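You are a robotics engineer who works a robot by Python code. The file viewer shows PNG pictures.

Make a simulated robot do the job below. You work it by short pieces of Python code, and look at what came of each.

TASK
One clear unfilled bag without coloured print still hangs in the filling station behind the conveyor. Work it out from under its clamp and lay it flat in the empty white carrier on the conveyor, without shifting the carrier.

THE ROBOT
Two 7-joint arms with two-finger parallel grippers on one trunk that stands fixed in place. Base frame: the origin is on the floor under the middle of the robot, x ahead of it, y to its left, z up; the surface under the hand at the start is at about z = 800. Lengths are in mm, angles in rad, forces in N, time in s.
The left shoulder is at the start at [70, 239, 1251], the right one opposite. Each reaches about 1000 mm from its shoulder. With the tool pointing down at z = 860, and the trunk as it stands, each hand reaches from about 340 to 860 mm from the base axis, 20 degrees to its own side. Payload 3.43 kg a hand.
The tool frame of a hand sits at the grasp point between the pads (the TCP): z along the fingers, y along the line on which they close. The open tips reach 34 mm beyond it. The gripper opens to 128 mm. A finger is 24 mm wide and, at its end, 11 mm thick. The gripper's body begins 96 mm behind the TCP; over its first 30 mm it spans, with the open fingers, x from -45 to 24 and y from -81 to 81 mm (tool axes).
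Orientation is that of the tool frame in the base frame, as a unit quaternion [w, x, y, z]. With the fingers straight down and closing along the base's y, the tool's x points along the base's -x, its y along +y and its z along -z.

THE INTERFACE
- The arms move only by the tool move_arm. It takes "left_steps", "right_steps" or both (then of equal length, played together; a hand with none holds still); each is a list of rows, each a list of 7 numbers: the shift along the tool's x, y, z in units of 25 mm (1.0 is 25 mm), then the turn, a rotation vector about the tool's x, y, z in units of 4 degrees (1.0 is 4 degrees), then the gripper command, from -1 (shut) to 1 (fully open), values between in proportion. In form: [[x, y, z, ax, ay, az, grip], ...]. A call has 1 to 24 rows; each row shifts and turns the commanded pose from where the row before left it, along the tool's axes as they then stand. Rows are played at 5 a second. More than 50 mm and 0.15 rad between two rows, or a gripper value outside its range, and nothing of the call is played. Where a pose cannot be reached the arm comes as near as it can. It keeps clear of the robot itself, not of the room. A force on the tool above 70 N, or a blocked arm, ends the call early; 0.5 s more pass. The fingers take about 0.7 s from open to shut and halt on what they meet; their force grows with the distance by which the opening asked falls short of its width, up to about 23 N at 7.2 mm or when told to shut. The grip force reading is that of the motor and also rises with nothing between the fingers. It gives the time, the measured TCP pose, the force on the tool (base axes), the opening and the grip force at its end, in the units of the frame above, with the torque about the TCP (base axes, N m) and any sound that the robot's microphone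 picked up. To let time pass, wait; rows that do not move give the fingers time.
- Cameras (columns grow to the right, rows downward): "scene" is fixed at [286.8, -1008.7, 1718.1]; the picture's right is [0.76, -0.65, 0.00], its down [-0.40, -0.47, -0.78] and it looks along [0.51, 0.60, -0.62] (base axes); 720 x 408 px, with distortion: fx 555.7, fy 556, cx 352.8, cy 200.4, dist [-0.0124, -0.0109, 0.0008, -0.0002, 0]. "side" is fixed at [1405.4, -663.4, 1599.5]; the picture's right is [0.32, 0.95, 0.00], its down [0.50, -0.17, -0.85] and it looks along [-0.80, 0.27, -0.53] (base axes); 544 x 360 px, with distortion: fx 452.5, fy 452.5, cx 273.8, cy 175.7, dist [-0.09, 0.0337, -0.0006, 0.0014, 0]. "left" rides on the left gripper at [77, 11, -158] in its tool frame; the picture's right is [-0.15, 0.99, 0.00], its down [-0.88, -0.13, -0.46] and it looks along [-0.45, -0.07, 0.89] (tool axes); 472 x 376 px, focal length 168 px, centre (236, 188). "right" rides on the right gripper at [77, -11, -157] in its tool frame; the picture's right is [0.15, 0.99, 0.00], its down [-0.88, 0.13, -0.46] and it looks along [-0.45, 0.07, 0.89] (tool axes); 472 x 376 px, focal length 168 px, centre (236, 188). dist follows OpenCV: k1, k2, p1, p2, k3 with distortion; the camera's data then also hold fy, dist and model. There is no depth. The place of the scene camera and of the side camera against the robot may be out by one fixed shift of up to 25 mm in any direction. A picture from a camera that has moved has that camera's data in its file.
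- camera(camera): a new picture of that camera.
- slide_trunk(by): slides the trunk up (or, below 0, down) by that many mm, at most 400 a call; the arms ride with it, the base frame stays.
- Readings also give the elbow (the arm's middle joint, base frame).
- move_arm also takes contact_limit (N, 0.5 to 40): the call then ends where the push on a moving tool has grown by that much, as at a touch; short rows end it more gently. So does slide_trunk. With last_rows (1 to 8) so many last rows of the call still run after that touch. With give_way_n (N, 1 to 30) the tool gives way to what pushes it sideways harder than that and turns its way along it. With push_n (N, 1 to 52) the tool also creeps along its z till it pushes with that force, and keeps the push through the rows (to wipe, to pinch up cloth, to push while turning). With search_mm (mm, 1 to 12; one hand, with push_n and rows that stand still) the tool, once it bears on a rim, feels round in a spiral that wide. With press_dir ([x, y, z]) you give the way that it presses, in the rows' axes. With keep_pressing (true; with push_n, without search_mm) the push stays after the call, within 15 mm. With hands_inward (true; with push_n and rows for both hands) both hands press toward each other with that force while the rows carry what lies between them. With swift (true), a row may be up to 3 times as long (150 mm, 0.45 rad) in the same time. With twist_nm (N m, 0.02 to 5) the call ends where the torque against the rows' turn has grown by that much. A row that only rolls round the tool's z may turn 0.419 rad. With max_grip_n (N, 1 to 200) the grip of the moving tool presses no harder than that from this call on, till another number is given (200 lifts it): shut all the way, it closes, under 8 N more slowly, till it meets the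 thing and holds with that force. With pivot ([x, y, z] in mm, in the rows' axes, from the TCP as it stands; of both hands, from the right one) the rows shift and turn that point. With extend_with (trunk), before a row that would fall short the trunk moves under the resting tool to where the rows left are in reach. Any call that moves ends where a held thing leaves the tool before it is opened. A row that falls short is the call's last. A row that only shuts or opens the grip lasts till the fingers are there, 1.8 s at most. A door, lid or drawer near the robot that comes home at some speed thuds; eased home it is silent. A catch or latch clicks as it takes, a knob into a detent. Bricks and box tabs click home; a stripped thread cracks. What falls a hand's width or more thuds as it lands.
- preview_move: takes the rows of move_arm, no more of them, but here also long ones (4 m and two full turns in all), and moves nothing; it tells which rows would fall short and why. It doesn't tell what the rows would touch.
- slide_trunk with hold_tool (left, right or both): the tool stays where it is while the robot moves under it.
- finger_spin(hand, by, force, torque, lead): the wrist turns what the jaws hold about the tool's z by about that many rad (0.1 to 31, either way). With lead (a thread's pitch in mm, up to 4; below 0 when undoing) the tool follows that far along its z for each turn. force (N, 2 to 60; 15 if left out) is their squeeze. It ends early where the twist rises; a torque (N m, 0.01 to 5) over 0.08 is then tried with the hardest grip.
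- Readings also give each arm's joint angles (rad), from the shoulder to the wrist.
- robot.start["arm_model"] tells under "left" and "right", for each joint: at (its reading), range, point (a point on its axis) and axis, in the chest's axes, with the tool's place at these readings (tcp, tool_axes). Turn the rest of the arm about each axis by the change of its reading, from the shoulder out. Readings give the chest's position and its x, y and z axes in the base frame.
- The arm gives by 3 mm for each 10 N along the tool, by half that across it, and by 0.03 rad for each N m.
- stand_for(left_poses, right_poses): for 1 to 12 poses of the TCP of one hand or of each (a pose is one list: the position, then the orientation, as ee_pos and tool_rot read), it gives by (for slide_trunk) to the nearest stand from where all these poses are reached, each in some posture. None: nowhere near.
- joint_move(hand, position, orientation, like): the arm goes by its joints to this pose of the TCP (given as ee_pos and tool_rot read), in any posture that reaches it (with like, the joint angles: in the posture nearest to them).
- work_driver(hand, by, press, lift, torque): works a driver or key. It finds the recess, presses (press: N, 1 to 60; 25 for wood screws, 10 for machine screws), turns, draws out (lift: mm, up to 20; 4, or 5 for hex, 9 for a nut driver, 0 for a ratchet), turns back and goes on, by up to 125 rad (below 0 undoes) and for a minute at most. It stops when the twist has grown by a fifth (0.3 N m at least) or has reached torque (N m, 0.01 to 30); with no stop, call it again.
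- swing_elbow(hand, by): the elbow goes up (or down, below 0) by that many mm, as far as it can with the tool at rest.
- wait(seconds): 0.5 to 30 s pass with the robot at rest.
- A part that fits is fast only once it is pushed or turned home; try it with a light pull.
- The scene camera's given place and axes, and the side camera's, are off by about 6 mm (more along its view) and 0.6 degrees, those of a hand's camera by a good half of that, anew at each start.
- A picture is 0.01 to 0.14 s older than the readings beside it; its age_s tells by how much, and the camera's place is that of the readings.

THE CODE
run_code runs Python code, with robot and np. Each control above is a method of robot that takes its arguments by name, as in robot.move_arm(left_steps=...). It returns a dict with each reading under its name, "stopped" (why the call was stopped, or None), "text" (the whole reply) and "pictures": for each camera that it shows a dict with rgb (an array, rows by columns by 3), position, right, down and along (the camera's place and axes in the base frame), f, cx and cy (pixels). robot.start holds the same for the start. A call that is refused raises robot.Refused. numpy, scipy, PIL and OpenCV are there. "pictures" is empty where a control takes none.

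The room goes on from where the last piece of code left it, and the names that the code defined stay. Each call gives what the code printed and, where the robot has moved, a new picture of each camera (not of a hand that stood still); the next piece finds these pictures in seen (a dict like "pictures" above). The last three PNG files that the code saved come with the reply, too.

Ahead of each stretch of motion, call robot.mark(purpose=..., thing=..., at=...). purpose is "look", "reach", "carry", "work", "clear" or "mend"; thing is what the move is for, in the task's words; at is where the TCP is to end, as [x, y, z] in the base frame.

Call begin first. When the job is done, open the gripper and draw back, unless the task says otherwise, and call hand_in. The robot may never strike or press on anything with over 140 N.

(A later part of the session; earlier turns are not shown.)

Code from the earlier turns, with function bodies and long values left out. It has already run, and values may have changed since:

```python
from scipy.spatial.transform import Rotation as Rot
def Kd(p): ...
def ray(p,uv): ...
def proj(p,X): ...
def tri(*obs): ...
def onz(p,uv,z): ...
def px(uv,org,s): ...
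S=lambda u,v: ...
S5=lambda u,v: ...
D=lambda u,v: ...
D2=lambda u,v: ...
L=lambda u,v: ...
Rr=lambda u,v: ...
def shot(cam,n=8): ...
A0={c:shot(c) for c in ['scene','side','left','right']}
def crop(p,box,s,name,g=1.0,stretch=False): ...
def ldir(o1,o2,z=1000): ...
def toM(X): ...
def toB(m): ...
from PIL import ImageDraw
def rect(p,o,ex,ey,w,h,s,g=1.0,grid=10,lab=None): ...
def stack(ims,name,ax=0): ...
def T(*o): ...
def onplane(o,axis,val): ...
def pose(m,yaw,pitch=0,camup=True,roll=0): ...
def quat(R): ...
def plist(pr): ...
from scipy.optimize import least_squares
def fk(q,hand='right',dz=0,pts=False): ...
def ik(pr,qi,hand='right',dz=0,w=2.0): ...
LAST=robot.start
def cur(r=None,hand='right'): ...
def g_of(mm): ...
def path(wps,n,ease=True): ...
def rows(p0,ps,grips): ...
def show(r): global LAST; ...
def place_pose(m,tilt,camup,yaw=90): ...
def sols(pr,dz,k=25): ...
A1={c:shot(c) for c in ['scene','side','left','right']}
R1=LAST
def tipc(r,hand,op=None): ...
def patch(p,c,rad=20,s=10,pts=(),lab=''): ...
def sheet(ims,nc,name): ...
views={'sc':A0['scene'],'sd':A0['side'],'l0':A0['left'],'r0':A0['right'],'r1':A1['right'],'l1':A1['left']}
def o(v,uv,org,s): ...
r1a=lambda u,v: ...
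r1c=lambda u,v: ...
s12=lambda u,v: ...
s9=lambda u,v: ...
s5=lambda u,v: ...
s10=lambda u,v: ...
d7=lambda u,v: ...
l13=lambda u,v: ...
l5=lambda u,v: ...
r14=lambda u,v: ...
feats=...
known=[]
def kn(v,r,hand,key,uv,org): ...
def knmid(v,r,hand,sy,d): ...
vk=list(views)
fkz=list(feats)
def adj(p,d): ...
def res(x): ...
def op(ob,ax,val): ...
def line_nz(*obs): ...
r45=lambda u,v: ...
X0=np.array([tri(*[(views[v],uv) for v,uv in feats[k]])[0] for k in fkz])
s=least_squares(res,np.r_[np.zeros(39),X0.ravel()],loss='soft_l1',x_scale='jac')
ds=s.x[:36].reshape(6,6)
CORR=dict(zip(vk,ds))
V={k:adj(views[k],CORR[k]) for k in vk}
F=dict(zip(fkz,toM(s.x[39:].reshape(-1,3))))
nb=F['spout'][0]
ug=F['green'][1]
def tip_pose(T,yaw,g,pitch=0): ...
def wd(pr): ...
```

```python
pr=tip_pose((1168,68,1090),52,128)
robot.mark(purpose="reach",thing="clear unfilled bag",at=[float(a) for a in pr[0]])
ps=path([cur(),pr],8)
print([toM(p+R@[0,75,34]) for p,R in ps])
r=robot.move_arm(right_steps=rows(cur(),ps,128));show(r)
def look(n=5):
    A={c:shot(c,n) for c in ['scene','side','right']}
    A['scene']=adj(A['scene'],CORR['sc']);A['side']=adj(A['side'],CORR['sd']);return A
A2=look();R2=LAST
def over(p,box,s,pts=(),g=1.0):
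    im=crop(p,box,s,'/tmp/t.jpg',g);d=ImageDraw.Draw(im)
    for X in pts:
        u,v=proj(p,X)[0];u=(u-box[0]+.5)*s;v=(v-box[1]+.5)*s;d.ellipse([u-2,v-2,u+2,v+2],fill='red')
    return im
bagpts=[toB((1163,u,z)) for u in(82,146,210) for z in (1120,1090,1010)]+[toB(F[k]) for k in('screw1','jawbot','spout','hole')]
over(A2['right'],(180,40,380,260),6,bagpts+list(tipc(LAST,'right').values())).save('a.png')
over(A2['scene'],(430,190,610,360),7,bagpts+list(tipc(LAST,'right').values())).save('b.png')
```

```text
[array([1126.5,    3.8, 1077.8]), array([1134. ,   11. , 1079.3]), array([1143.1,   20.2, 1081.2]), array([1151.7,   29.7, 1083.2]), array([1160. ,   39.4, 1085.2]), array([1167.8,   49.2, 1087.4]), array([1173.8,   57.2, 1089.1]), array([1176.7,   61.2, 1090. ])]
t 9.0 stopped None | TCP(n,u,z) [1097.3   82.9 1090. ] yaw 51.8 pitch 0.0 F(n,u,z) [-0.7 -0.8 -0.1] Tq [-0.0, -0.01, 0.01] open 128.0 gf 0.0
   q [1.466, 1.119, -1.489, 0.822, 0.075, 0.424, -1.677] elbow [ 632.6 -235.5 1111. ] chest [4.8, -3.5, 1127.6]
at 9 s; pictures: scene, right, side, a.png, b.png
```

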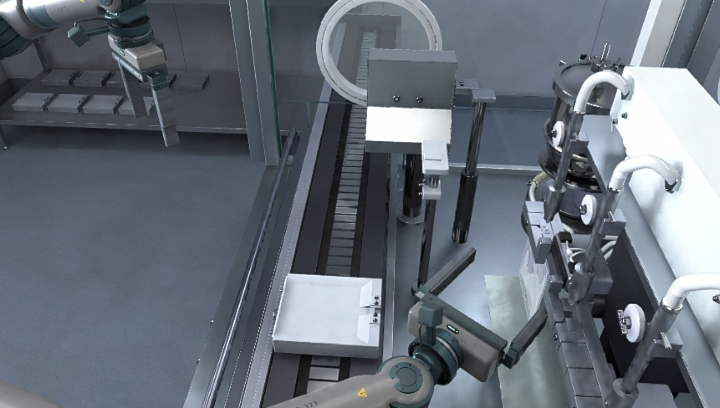

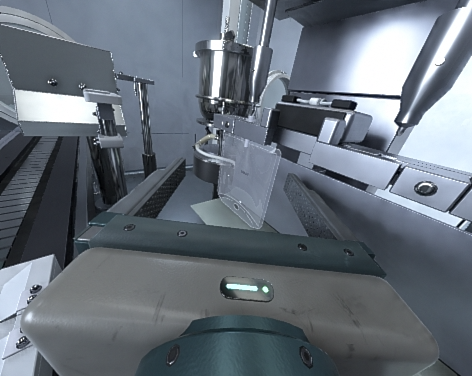

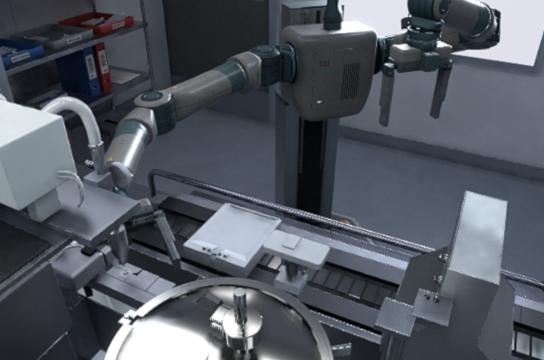

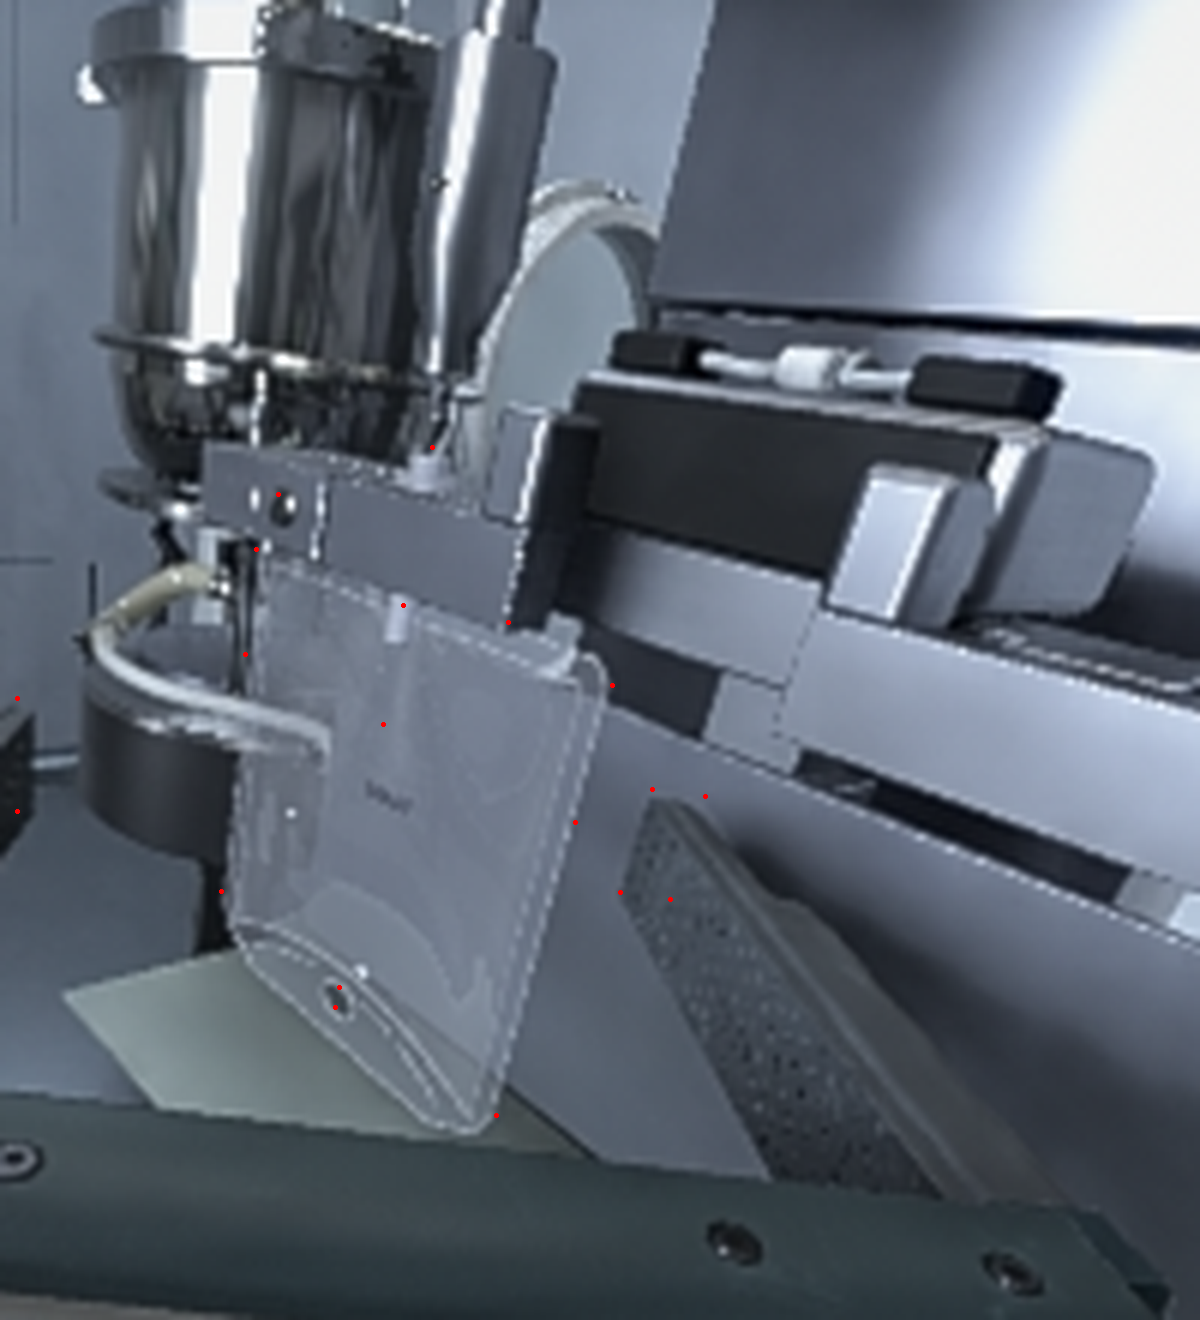

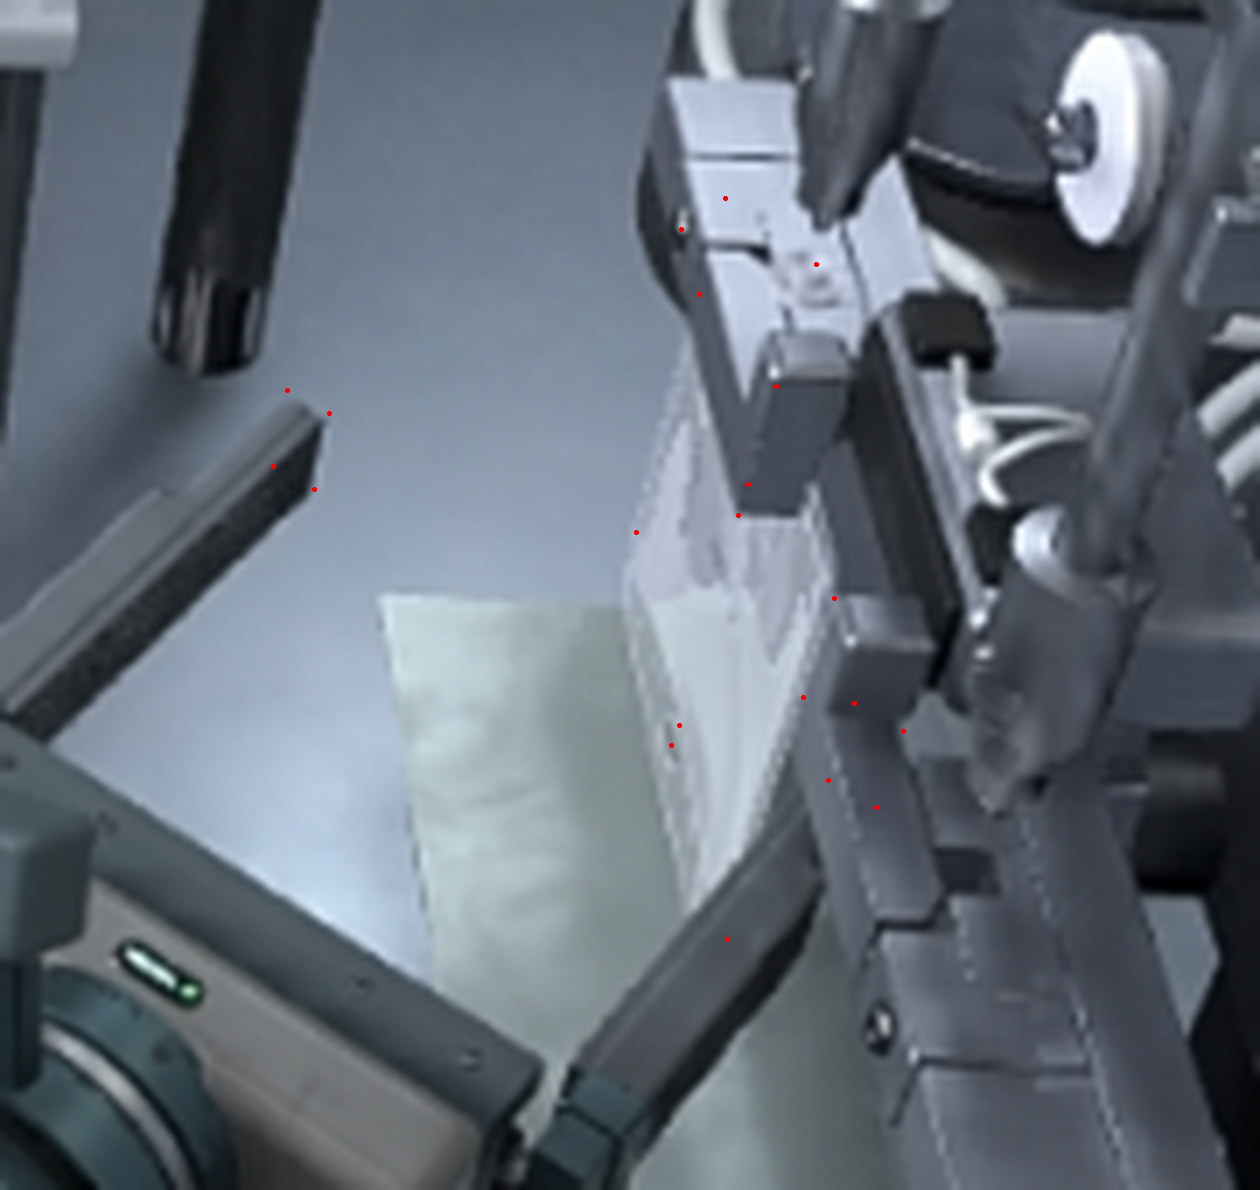

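```python
views['r2']=A2['right'];vk=['sc','sd','l0','r1','r2','l1']
r2=lambda u,v:o('r2',(u,v),(180,40),6)
feats['screw1'].append(r2(283,505));feats['far'].append(r2(204,445));feats['jawbot'].append(r2(506,630));feats['hole'].append(r2(337,999));feats['green'].append(r2(62,995));feats['spout'].append(r2(430,455));feats['gap'].append(r2(326,474))
feats['screw2'].append(('r2',(425.5,188)));feats['noz2'].append(('r2',(398,134)))
feats['tab2']=[r1a(968,420),r2(825,607),s9(165,285)]
fkz=list(feats)
known.append(('sc',px((326,416),(430,190),7),tipc(R2,'right')[(1,-1,0)]));known.append(('sc',px((312,489),(430,190),7),tipc(R2,'right')[(-1,-1,0)]))
X0=np.array([tri(*[(views[v],uv) for v,uv in feats[k]])[0] for k in fkz])
s=least_squares(res,np.r_[np.zeros(39),X0.ravel()],loss='soft_l1',x_scale='jac')
ds=s.x[:36].reshape(6,6);CORR=dict(zip(vk,ds));V={k:adj(views[k],CORR[k]) for k in vk};V['r0']=views['r0']
for k in vk:print(k,toM(CORR[k][:3]),np.round(np.degrees(CORR[k][3:]),2).tolist())
F=dict(zip(fkz,toM(s.x[39:].reshape(-1,3))))
for k in F:print(k,F[k],[(v,(proj(V[v],toB(F[k]))[0]-uv).round(1).tolist()) for v,uv in feats[k]])
print(np.sqrt(np.mean(s.fun**2)),np.abs(s.fun).max())
def line_nu(*obs):
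    A=[];b=[]
    for v,uv in obs:
        a,d=ray(V[v],uv);a=toM(a);d=toM(d);nrm=np.array([d[1],-d[0]]);nrm/=np.linalg.norm(nrm);A.append(nrm);b.append(nrm@a[[0,1]])
    x=np.linalg.lstsq(np.array(A),np.array(b),rcond=None)[0];return x,np.array(A)@x-b
print('near',line_nu(r1a(708,530),r1a(625,965),r2(603,695),r2(497,1095),s5(397,580),s5(318,820)))
print('far',line_nu(r1a(197,400),r1a(198,820),r2(263,570),r2(230,900),s5(246,555),s5(285,400)))
print('wall top',line_nz(r1a(298,436),r1a(1000,615),r2(620,705),r2(1190,938),d7(125,712),d7(450,870)))
print('wall end',line_nu(r1a(298,436),r1a(285,800),r2(330,750),r2(318,880)))
for k,rr in (('r0',robot.start),('r1',R1),('r2',R2)):
    p,R=cur(rr);print(k,R.T@(views[k]['position']-p),np.round(R.T@views[k]['along'],3).tolist(),R.T@(V[k]['position']-p),np.round(R.T@V[k]['along'],3).tolist())
crop(A2['right'],(205,90,305,170),14,'a.png',0.8)
crop(A2['right'],(300,100,472,230),9,'b.png',0.8)
```

```text
sc [  9.2  17.8 -10.1] [-0.25, 0.31, 0.04]
sd [15.5 11.7 -8.8] [0.29, 0.04, 0.3]
l0 [-0.1  0.1 -1.4] [0.43, 0.21, 0.02]
r1 [-4.7 -1.   1.7] [0.24, -0.11, 0.05]
r2 [-3.6 -3.9  0.9] [0.1, -0.09, 0.07]
l1 [0. 0. 0.] [0.0, 0.0, -0.0]
screw1 [1144.2  175.8 1138.3] [('sc', [0.2, 1.0]), ('r1', [0.1, -0.3]), ('l0', [0.4, -0.0]), ('r2', [-0.2, -0.3])]
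screw2 [1143.6  -42.  1137.2] [('sc', [0.0, 0.1]), ('r1', [0.1, 0.1]), ('r2', [-0.0, -0.1])]
far [1146.6  218.5 1146.9] [('sc', [0.1, 0.4]), ('sd', [-0.1, 0.2]), ('r1', [-0.2, 0.0]), ('r2', [-0.2, -0.4])]
jawbot [1144.5   96.3 1128.4] [('sc', [0.1, 0.3]), ('r1', [-0.1, 0.3]), ('r2', [-0.1, -0.5])]
noz2 [1163.7  -12.9 1163.7] [('sc', [-0.0, 0.0]), ('r1', [-0.1, -0.4]), ('r2', [0.0, 0.2])]
hole [1162.6  146.1 1003.3] [('sc', [0.0, -1.4]), ('r1', [0.4, 0.4]), ('l0', [0.0, 0.0]), ('r2', [-0.0, 0.3])]
green [1103.7  206.8  984.8] [('sc', [0.1, 0.6]), ('r1', [-5.8, -1.9]), ('l0', [-0.2, 0.0]), ('r2', [0.1, 0.5])]
spout [1164.7  147.5 1154.7] [('sc', [-0.3, -2.0]), ('sd', [-0.1, -0.0]), ('r1', [0.2, 0.5]), ('r2', [0.1, 0.0])]
gap [1144.4  159.7 1147.6] [('sc', [0.2, 0.4]), ('sd', [0.3, -0.0]), ('r1', [-0.1, -0.1]), ('l0', [-0.0, -0.1]), ('r2', [0.1, -0.1])]
gap2 [1144.   -26.4 1146.6] [('sc', [0.0, -0.1]), ('r1', [0.0, 0.0])]
c0 [750.4 192.7 977.1] [('sc', [-0.6, 0.2]), ('sd', [0.6, 0.4]), ('l0', [-4.7, 3.5])]
c1 [921.2 193.  977.5] [('sc', [-0.0, -0.1]), ('sd', [-0.4, -0.1]), ('l0', [0.7, 0.0])]
c2 [920.4  46.5 977.4] [('sc', [-0.1, -0.3]), ('sd', [-0.2, 0.3]), ('l0', [-0.1, -0.4])]
c3 [751.9  47.1 978.2] [('sc', [0.4, 0.1]), ('sd', [0.2, -0.4]), ('l0', [0.1, -0.4])]
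tab2 [1147.2   36.3 1146.8] [('r1', [0.3, 0.1]), ('r2', [0.0, 0.3]), ('sc', [-0.0, -5.9])]
1.4235160421883866 9.806931028459285
near (array([1163.4,   82.6]), array([ 0.2, -0.4,  0.2,  0.1, -0.5,  0.4]))
far (array([1163.,  210.]), array([ 0.3,  1.5, -1.5, -1.9,  0.5,  1.1]))
wall top (array([1195.1, 1106.6]), array([-0.7,  0.2,  0.9, -0.5, -0.3,  0.3]))
wall end (array([1203.4,  212.1]), array([-0.5,  0.5,  1.2, -1.2]))
r0 [  78.5  -10.  -155.8] [-0.45, 0.066, 0.891] [  78.5  -10.  -155.8] [-0.45, 0.066, 0.891]
r1 [  76.8  -12.5 -156.7] [-0.451, 0.065, 0.89] [  78.1  -13.6 -161.5] [-0.451, 0.062, 0.89]
r2 [  76.7   -9.5 -157.9] [-0.451, 0.064, 0.89] [  77.6   -9.9 -163.1] [-0.449, 0.062, 0.891]
at 9 s; pictures: a.png, b.png
```

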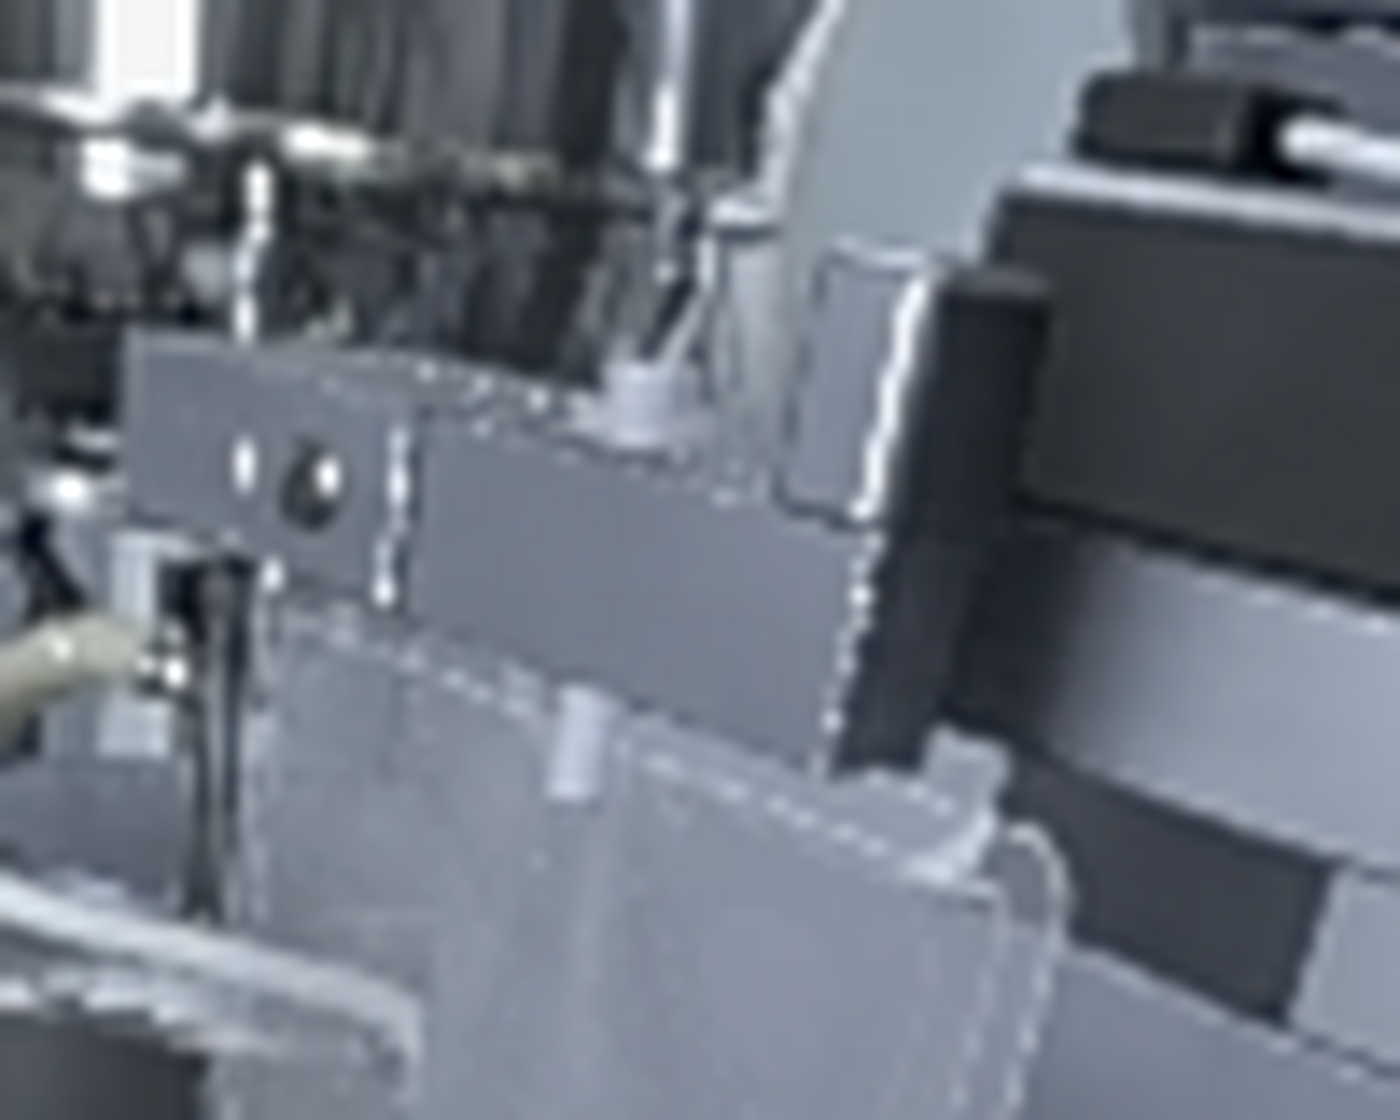

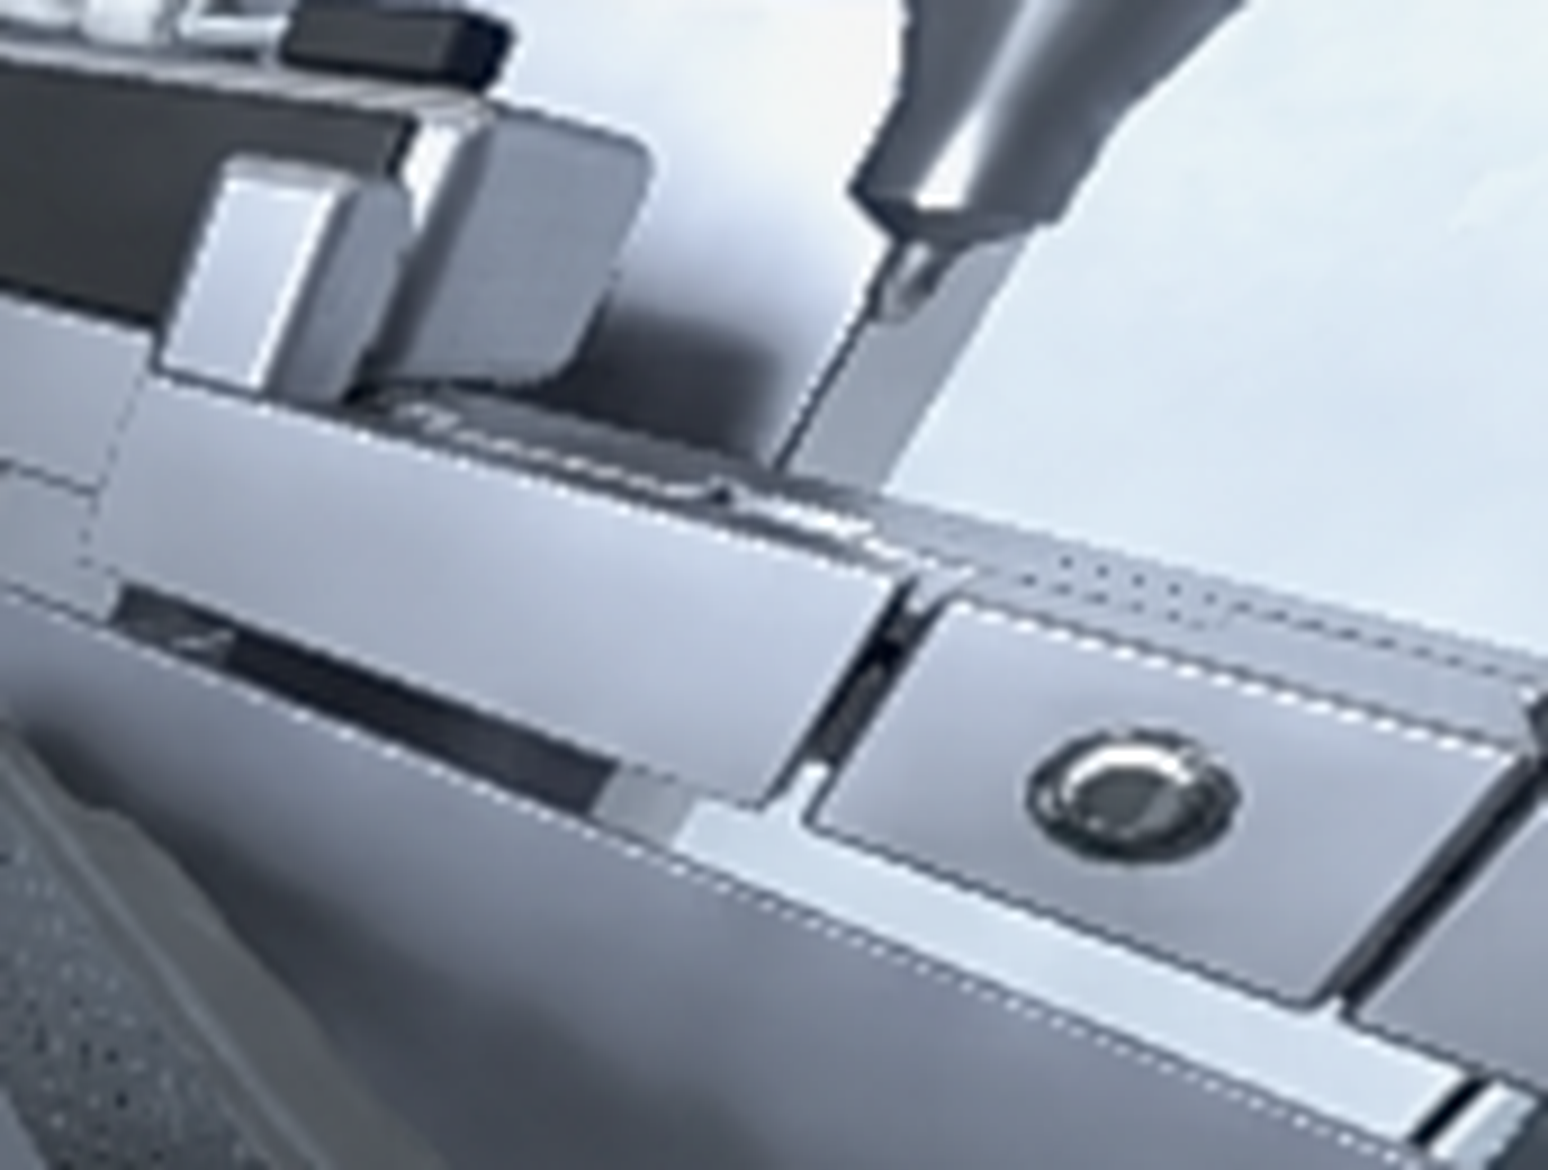

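```python
seq=[((1171.5,76,1090),52,128),((1175,85,1090),52,128),((1178,94,1090),52,128),((1179,100,1090),52,128),
     ((1176,101.5,1090),52,120),((1172,103,1090),52,108),((1168,104.5,1090),51.5,96),((1164,106,1090),51,84),((1161,107,1090),51,74)]
ps=[tip_pose(*a) for a in seq]
print([(toM(p[0]),round(wd(p))) for p in ps])
robot.mark(purpose="reach",thing="clear unfilled bag",at=[float(a) for a in ps[-1][0]])
r=robot.move_arm(right_steps=rows(cur(),ps,[a[2] for a in seq]),contact_limit=4);show(r)
def look(n=5):
    A={c:shot(c,n) for c in ['scene','side','right']}
    A['scene']=adj(A['scene'],CORR['sc']);A['side']=adj(A['side'],CORR['sd'])
    p,R=cur();A['right']=adj(A['right'],np.r_[R@[1.1,-0.7,-5],0,0,0]);return A
def std(A,pts=()):
    over(A['right'],(160,50,340,250),6,pts).save('a.png')
    stack([over(A['scene'],(480,190,590,340),7,pts),over(A['side'],(90,190,200,340),7,pts)],'b.png',1)
A3=look();R3=LAST;std(A3)
```

```text
[(array([1100.1,   88.6, 1090. ]), 737), (array([1103.6,   97.6, 1090. ]), 741), (array([1106.6,  106.6, 1090. ]), 744), (array([1107.6,  112.6, 1090. ]), 746), (array([1107.8,  111.6, 1090. ]), 746), (array([1108.5,  109.5, 1090. ]), 746), (array([1109.3,  107.8, 1090. ]), 746), (array([1110.,  106., 1090.]), 745), (array([1110.8,  103.9, 1090. ]), 745)]
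t 13.1 stopped None | TCP(n,u,z) [1110.   103.1 1091.3] yaw 51.4 pitch -0.3 F(n,u,z) [-0.7  0.   0.3] Tq [0.01, 0.01, 0.01] open 74.0 gf 0.1
   q [1.478, 1.038, -1.492, 0.71, 0.045, 0.449, -1.66] elbow [ 639.9 -203.7 1110.7] chest [4.6, -3.4, 1127.6]
at 13 s; pictures: scene, right, side, a.png, b.png
```

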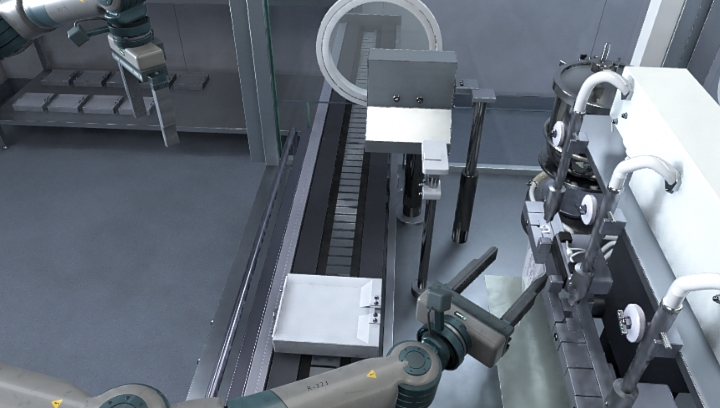

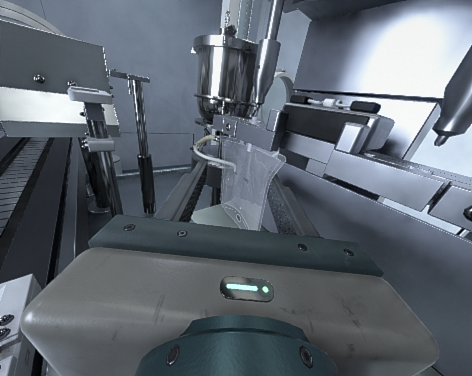

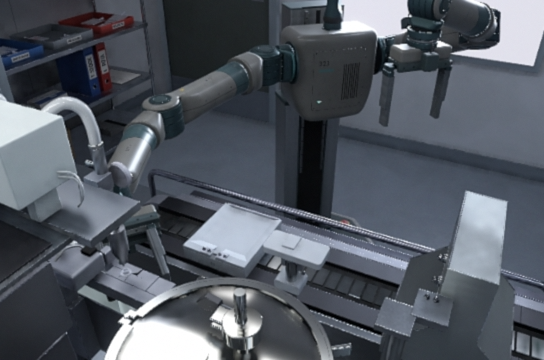

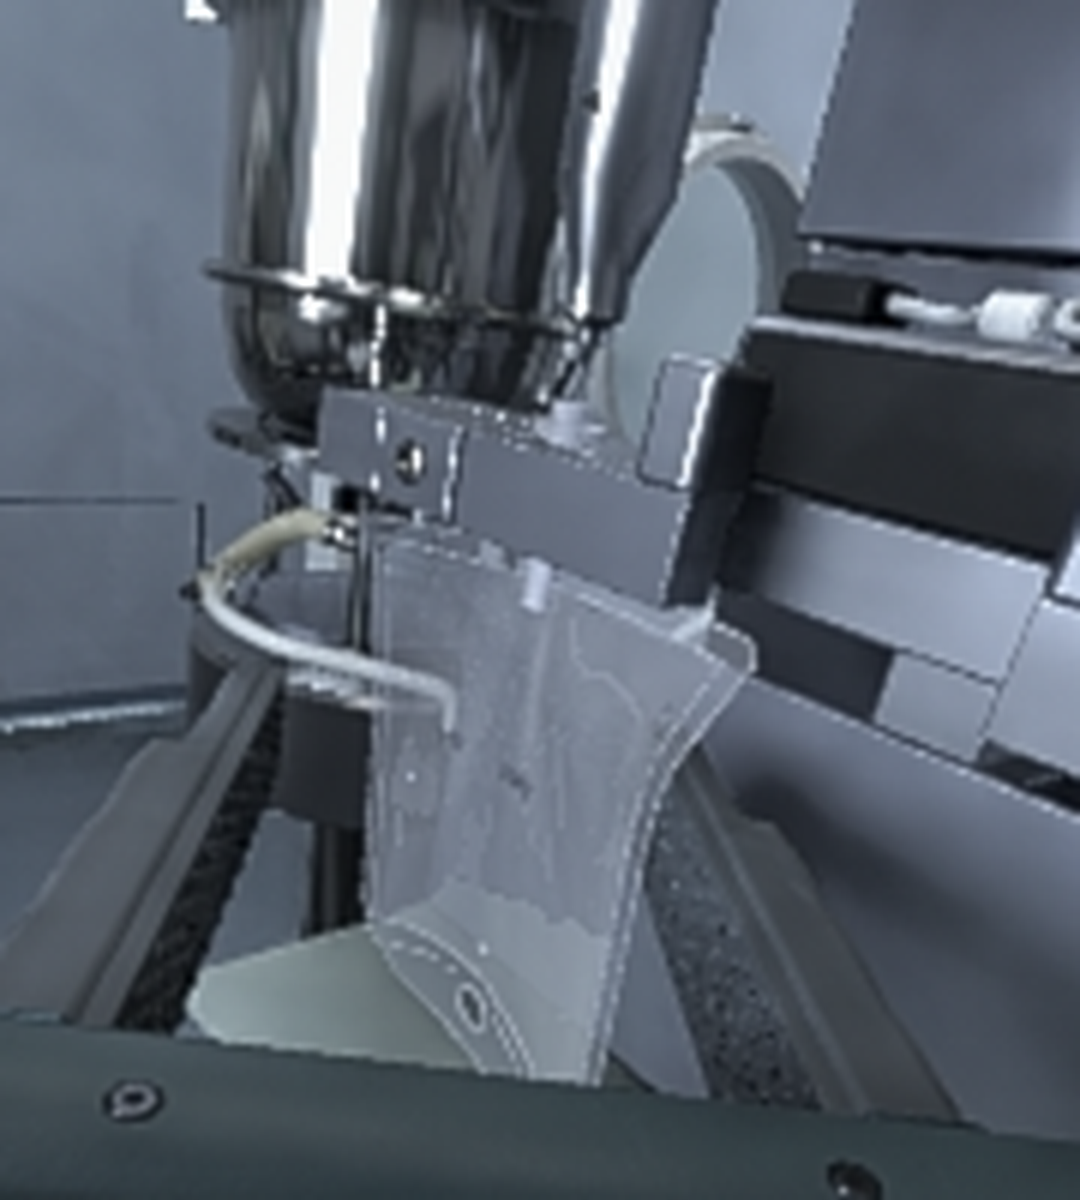

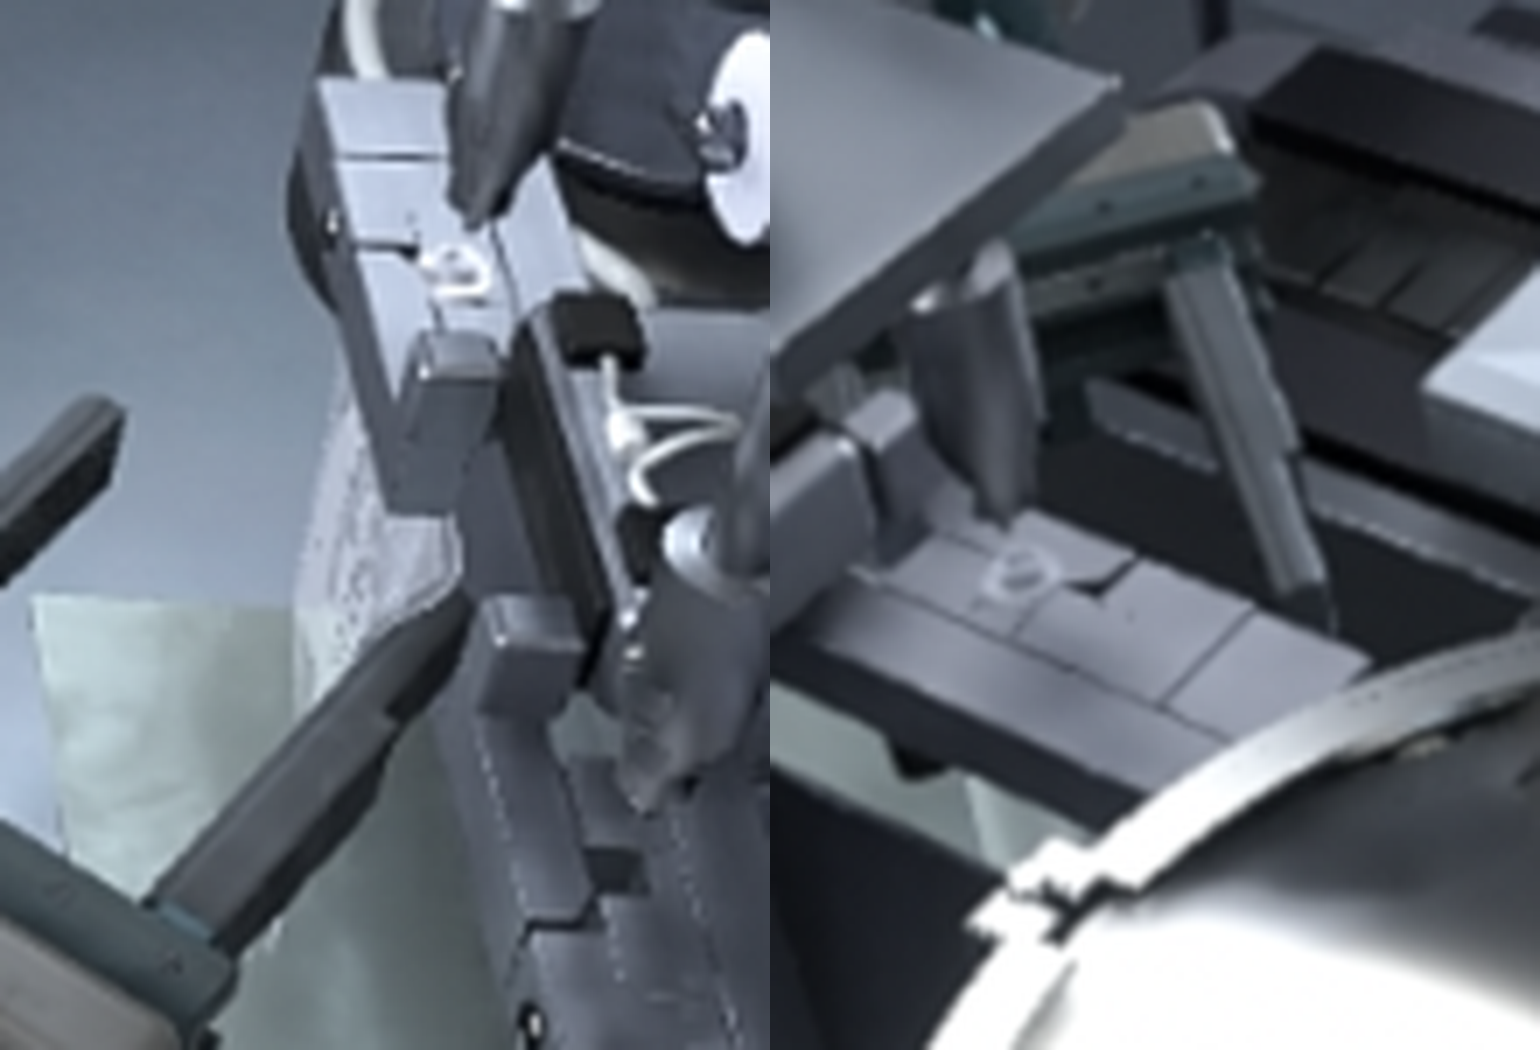

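```python
seq=[((1160,107.5,1091),50.5,58),((1159,108.5,1091),49.7,42),((1158,109.3,1091),49,26),((1157,110,1091),48.4,12),((1156,110.5,1091),48,0),((1156,110.5,1091),48,0),((1156,110.5,1091),48,0)]
ps=[tip_pose(*a) for a in seq]
print([(toM(p[0]),round(wd(p))) for p in ps])
robot.mark(purpose="reach",thing="clear unfilled bag",at=[float(a) for a in ps[-1][0]])
r=robot.move_arm(right_steps=rows(cur(),ps,[a[2] for a in seq]));show(r)
A4=look();R4=LAST;std(A4)
```

```text
[(array([1116. ,   99.7, 1091. ]), 749), (array([1121. ,   96.2, 1091. ]), 751), (array([1125.9,   92.2, 1091. ]), 754), (array([1129.9,   88.6, 1091. ]), 756), (array([1133.2,   85.2, 1091. ]), 758), (array([1133.2,   85.2, 1091. ]), 758), (array([1133.2,   85.2, 1091. ]), 758)]
t 14.6 stopped None | TCP(n,u,z) [1133.    85.5 1091.2] yaw 48.2 pitch 0.2 F(n,u,z) [-1.1  0.9 -0.1] Tq [0.04, -0.01, 0.04] open 1.8 gf 23.1
   q [1.477, 0.988, -1.477, 0.564, 0.04, 0.487, -1.658] elbow [ 642.6 -180.1 1106.6] chest [4.8, -3.3, 1127.6]
at 15 s; pictures: scene, right, side, a.png, b.png
```

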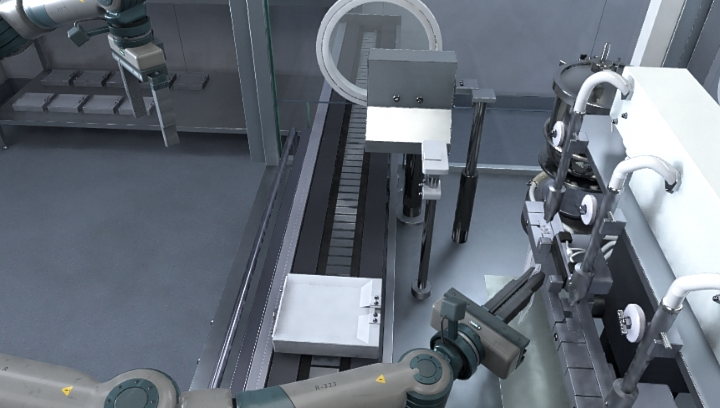

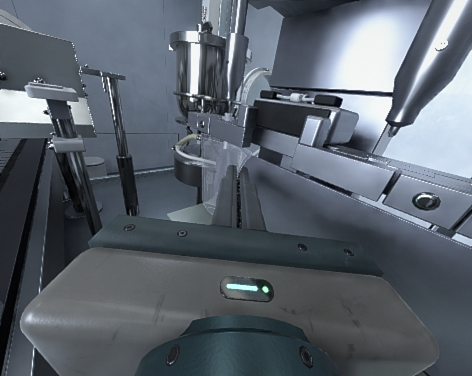

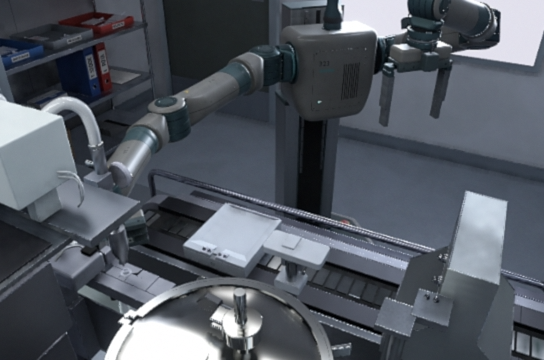

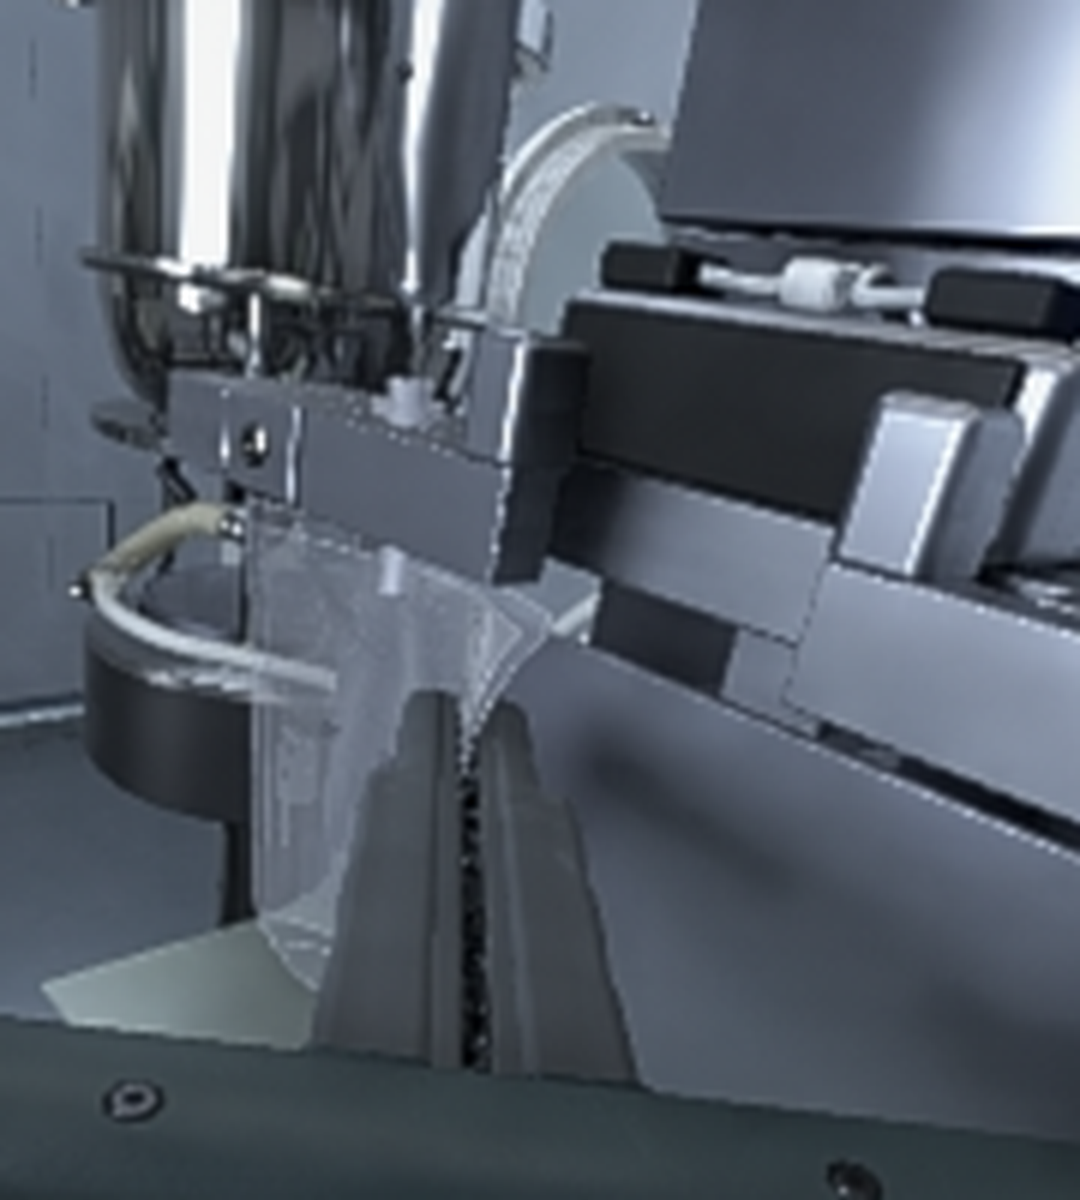

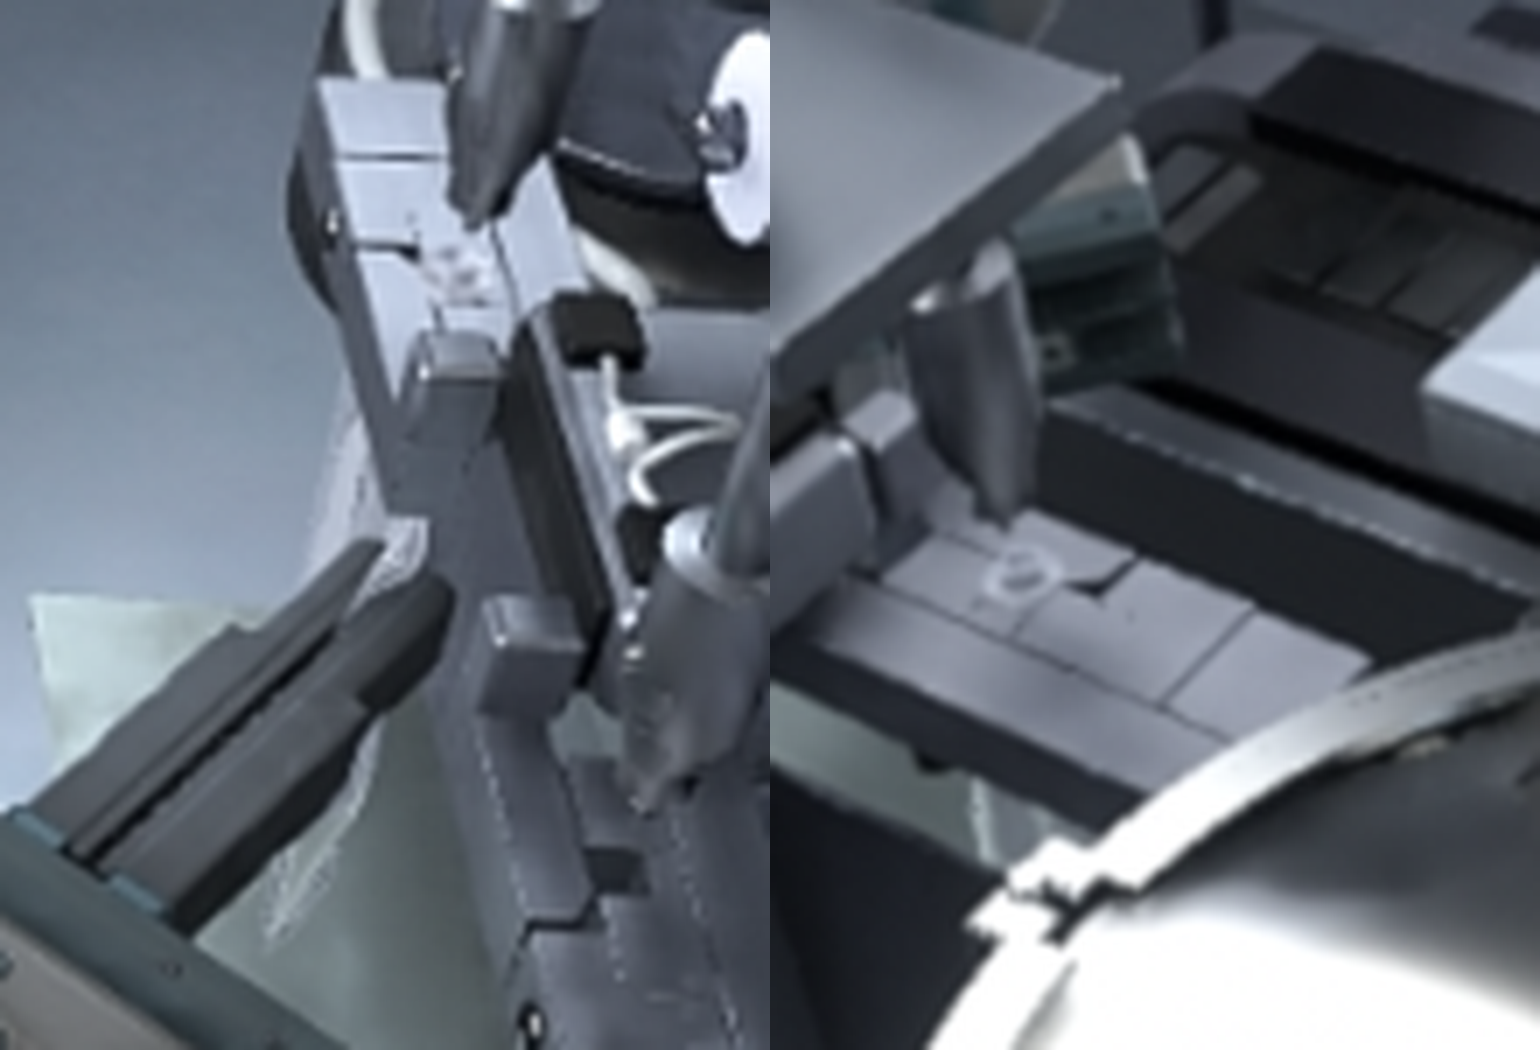

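```python
pr=tip_pose((1122,112,1085),52,0)
robot.mark(purpose="work",thing="clear bag, out from under its clamp",at=[float(a) for a in pr[0]])
r=robot.move_arm(right_steps=rows(cur(),path([cur(),pr],9,False),0),contact_limit=6);show(r)
print([l for l in r['text'].split('\n') if not l.startswith(('left','right','chest','trunk'))])
A5=look();R5=LAST;std(A5)
```

```text
t 17.2 stopped None | TCP(n,u,z) [1100.8   84.4 1083.9] yaw 51.6 pitch 0.1 F(n,u,z) [-0.5 -0.2  0.1] Tq [-0.0, -0.01, -0.03] open 1.8 gf 23.0
   q [1.452, 1.098, -1.494, 0.789, 0.119, 0.433, -1.726] elbow [ 635.9 -223.7 1107.6] chest [4.6, -3.2, 1130.7]
['clock: 17.2']
at 18 s; pictures: scene, right, side, a.png, b.png
```

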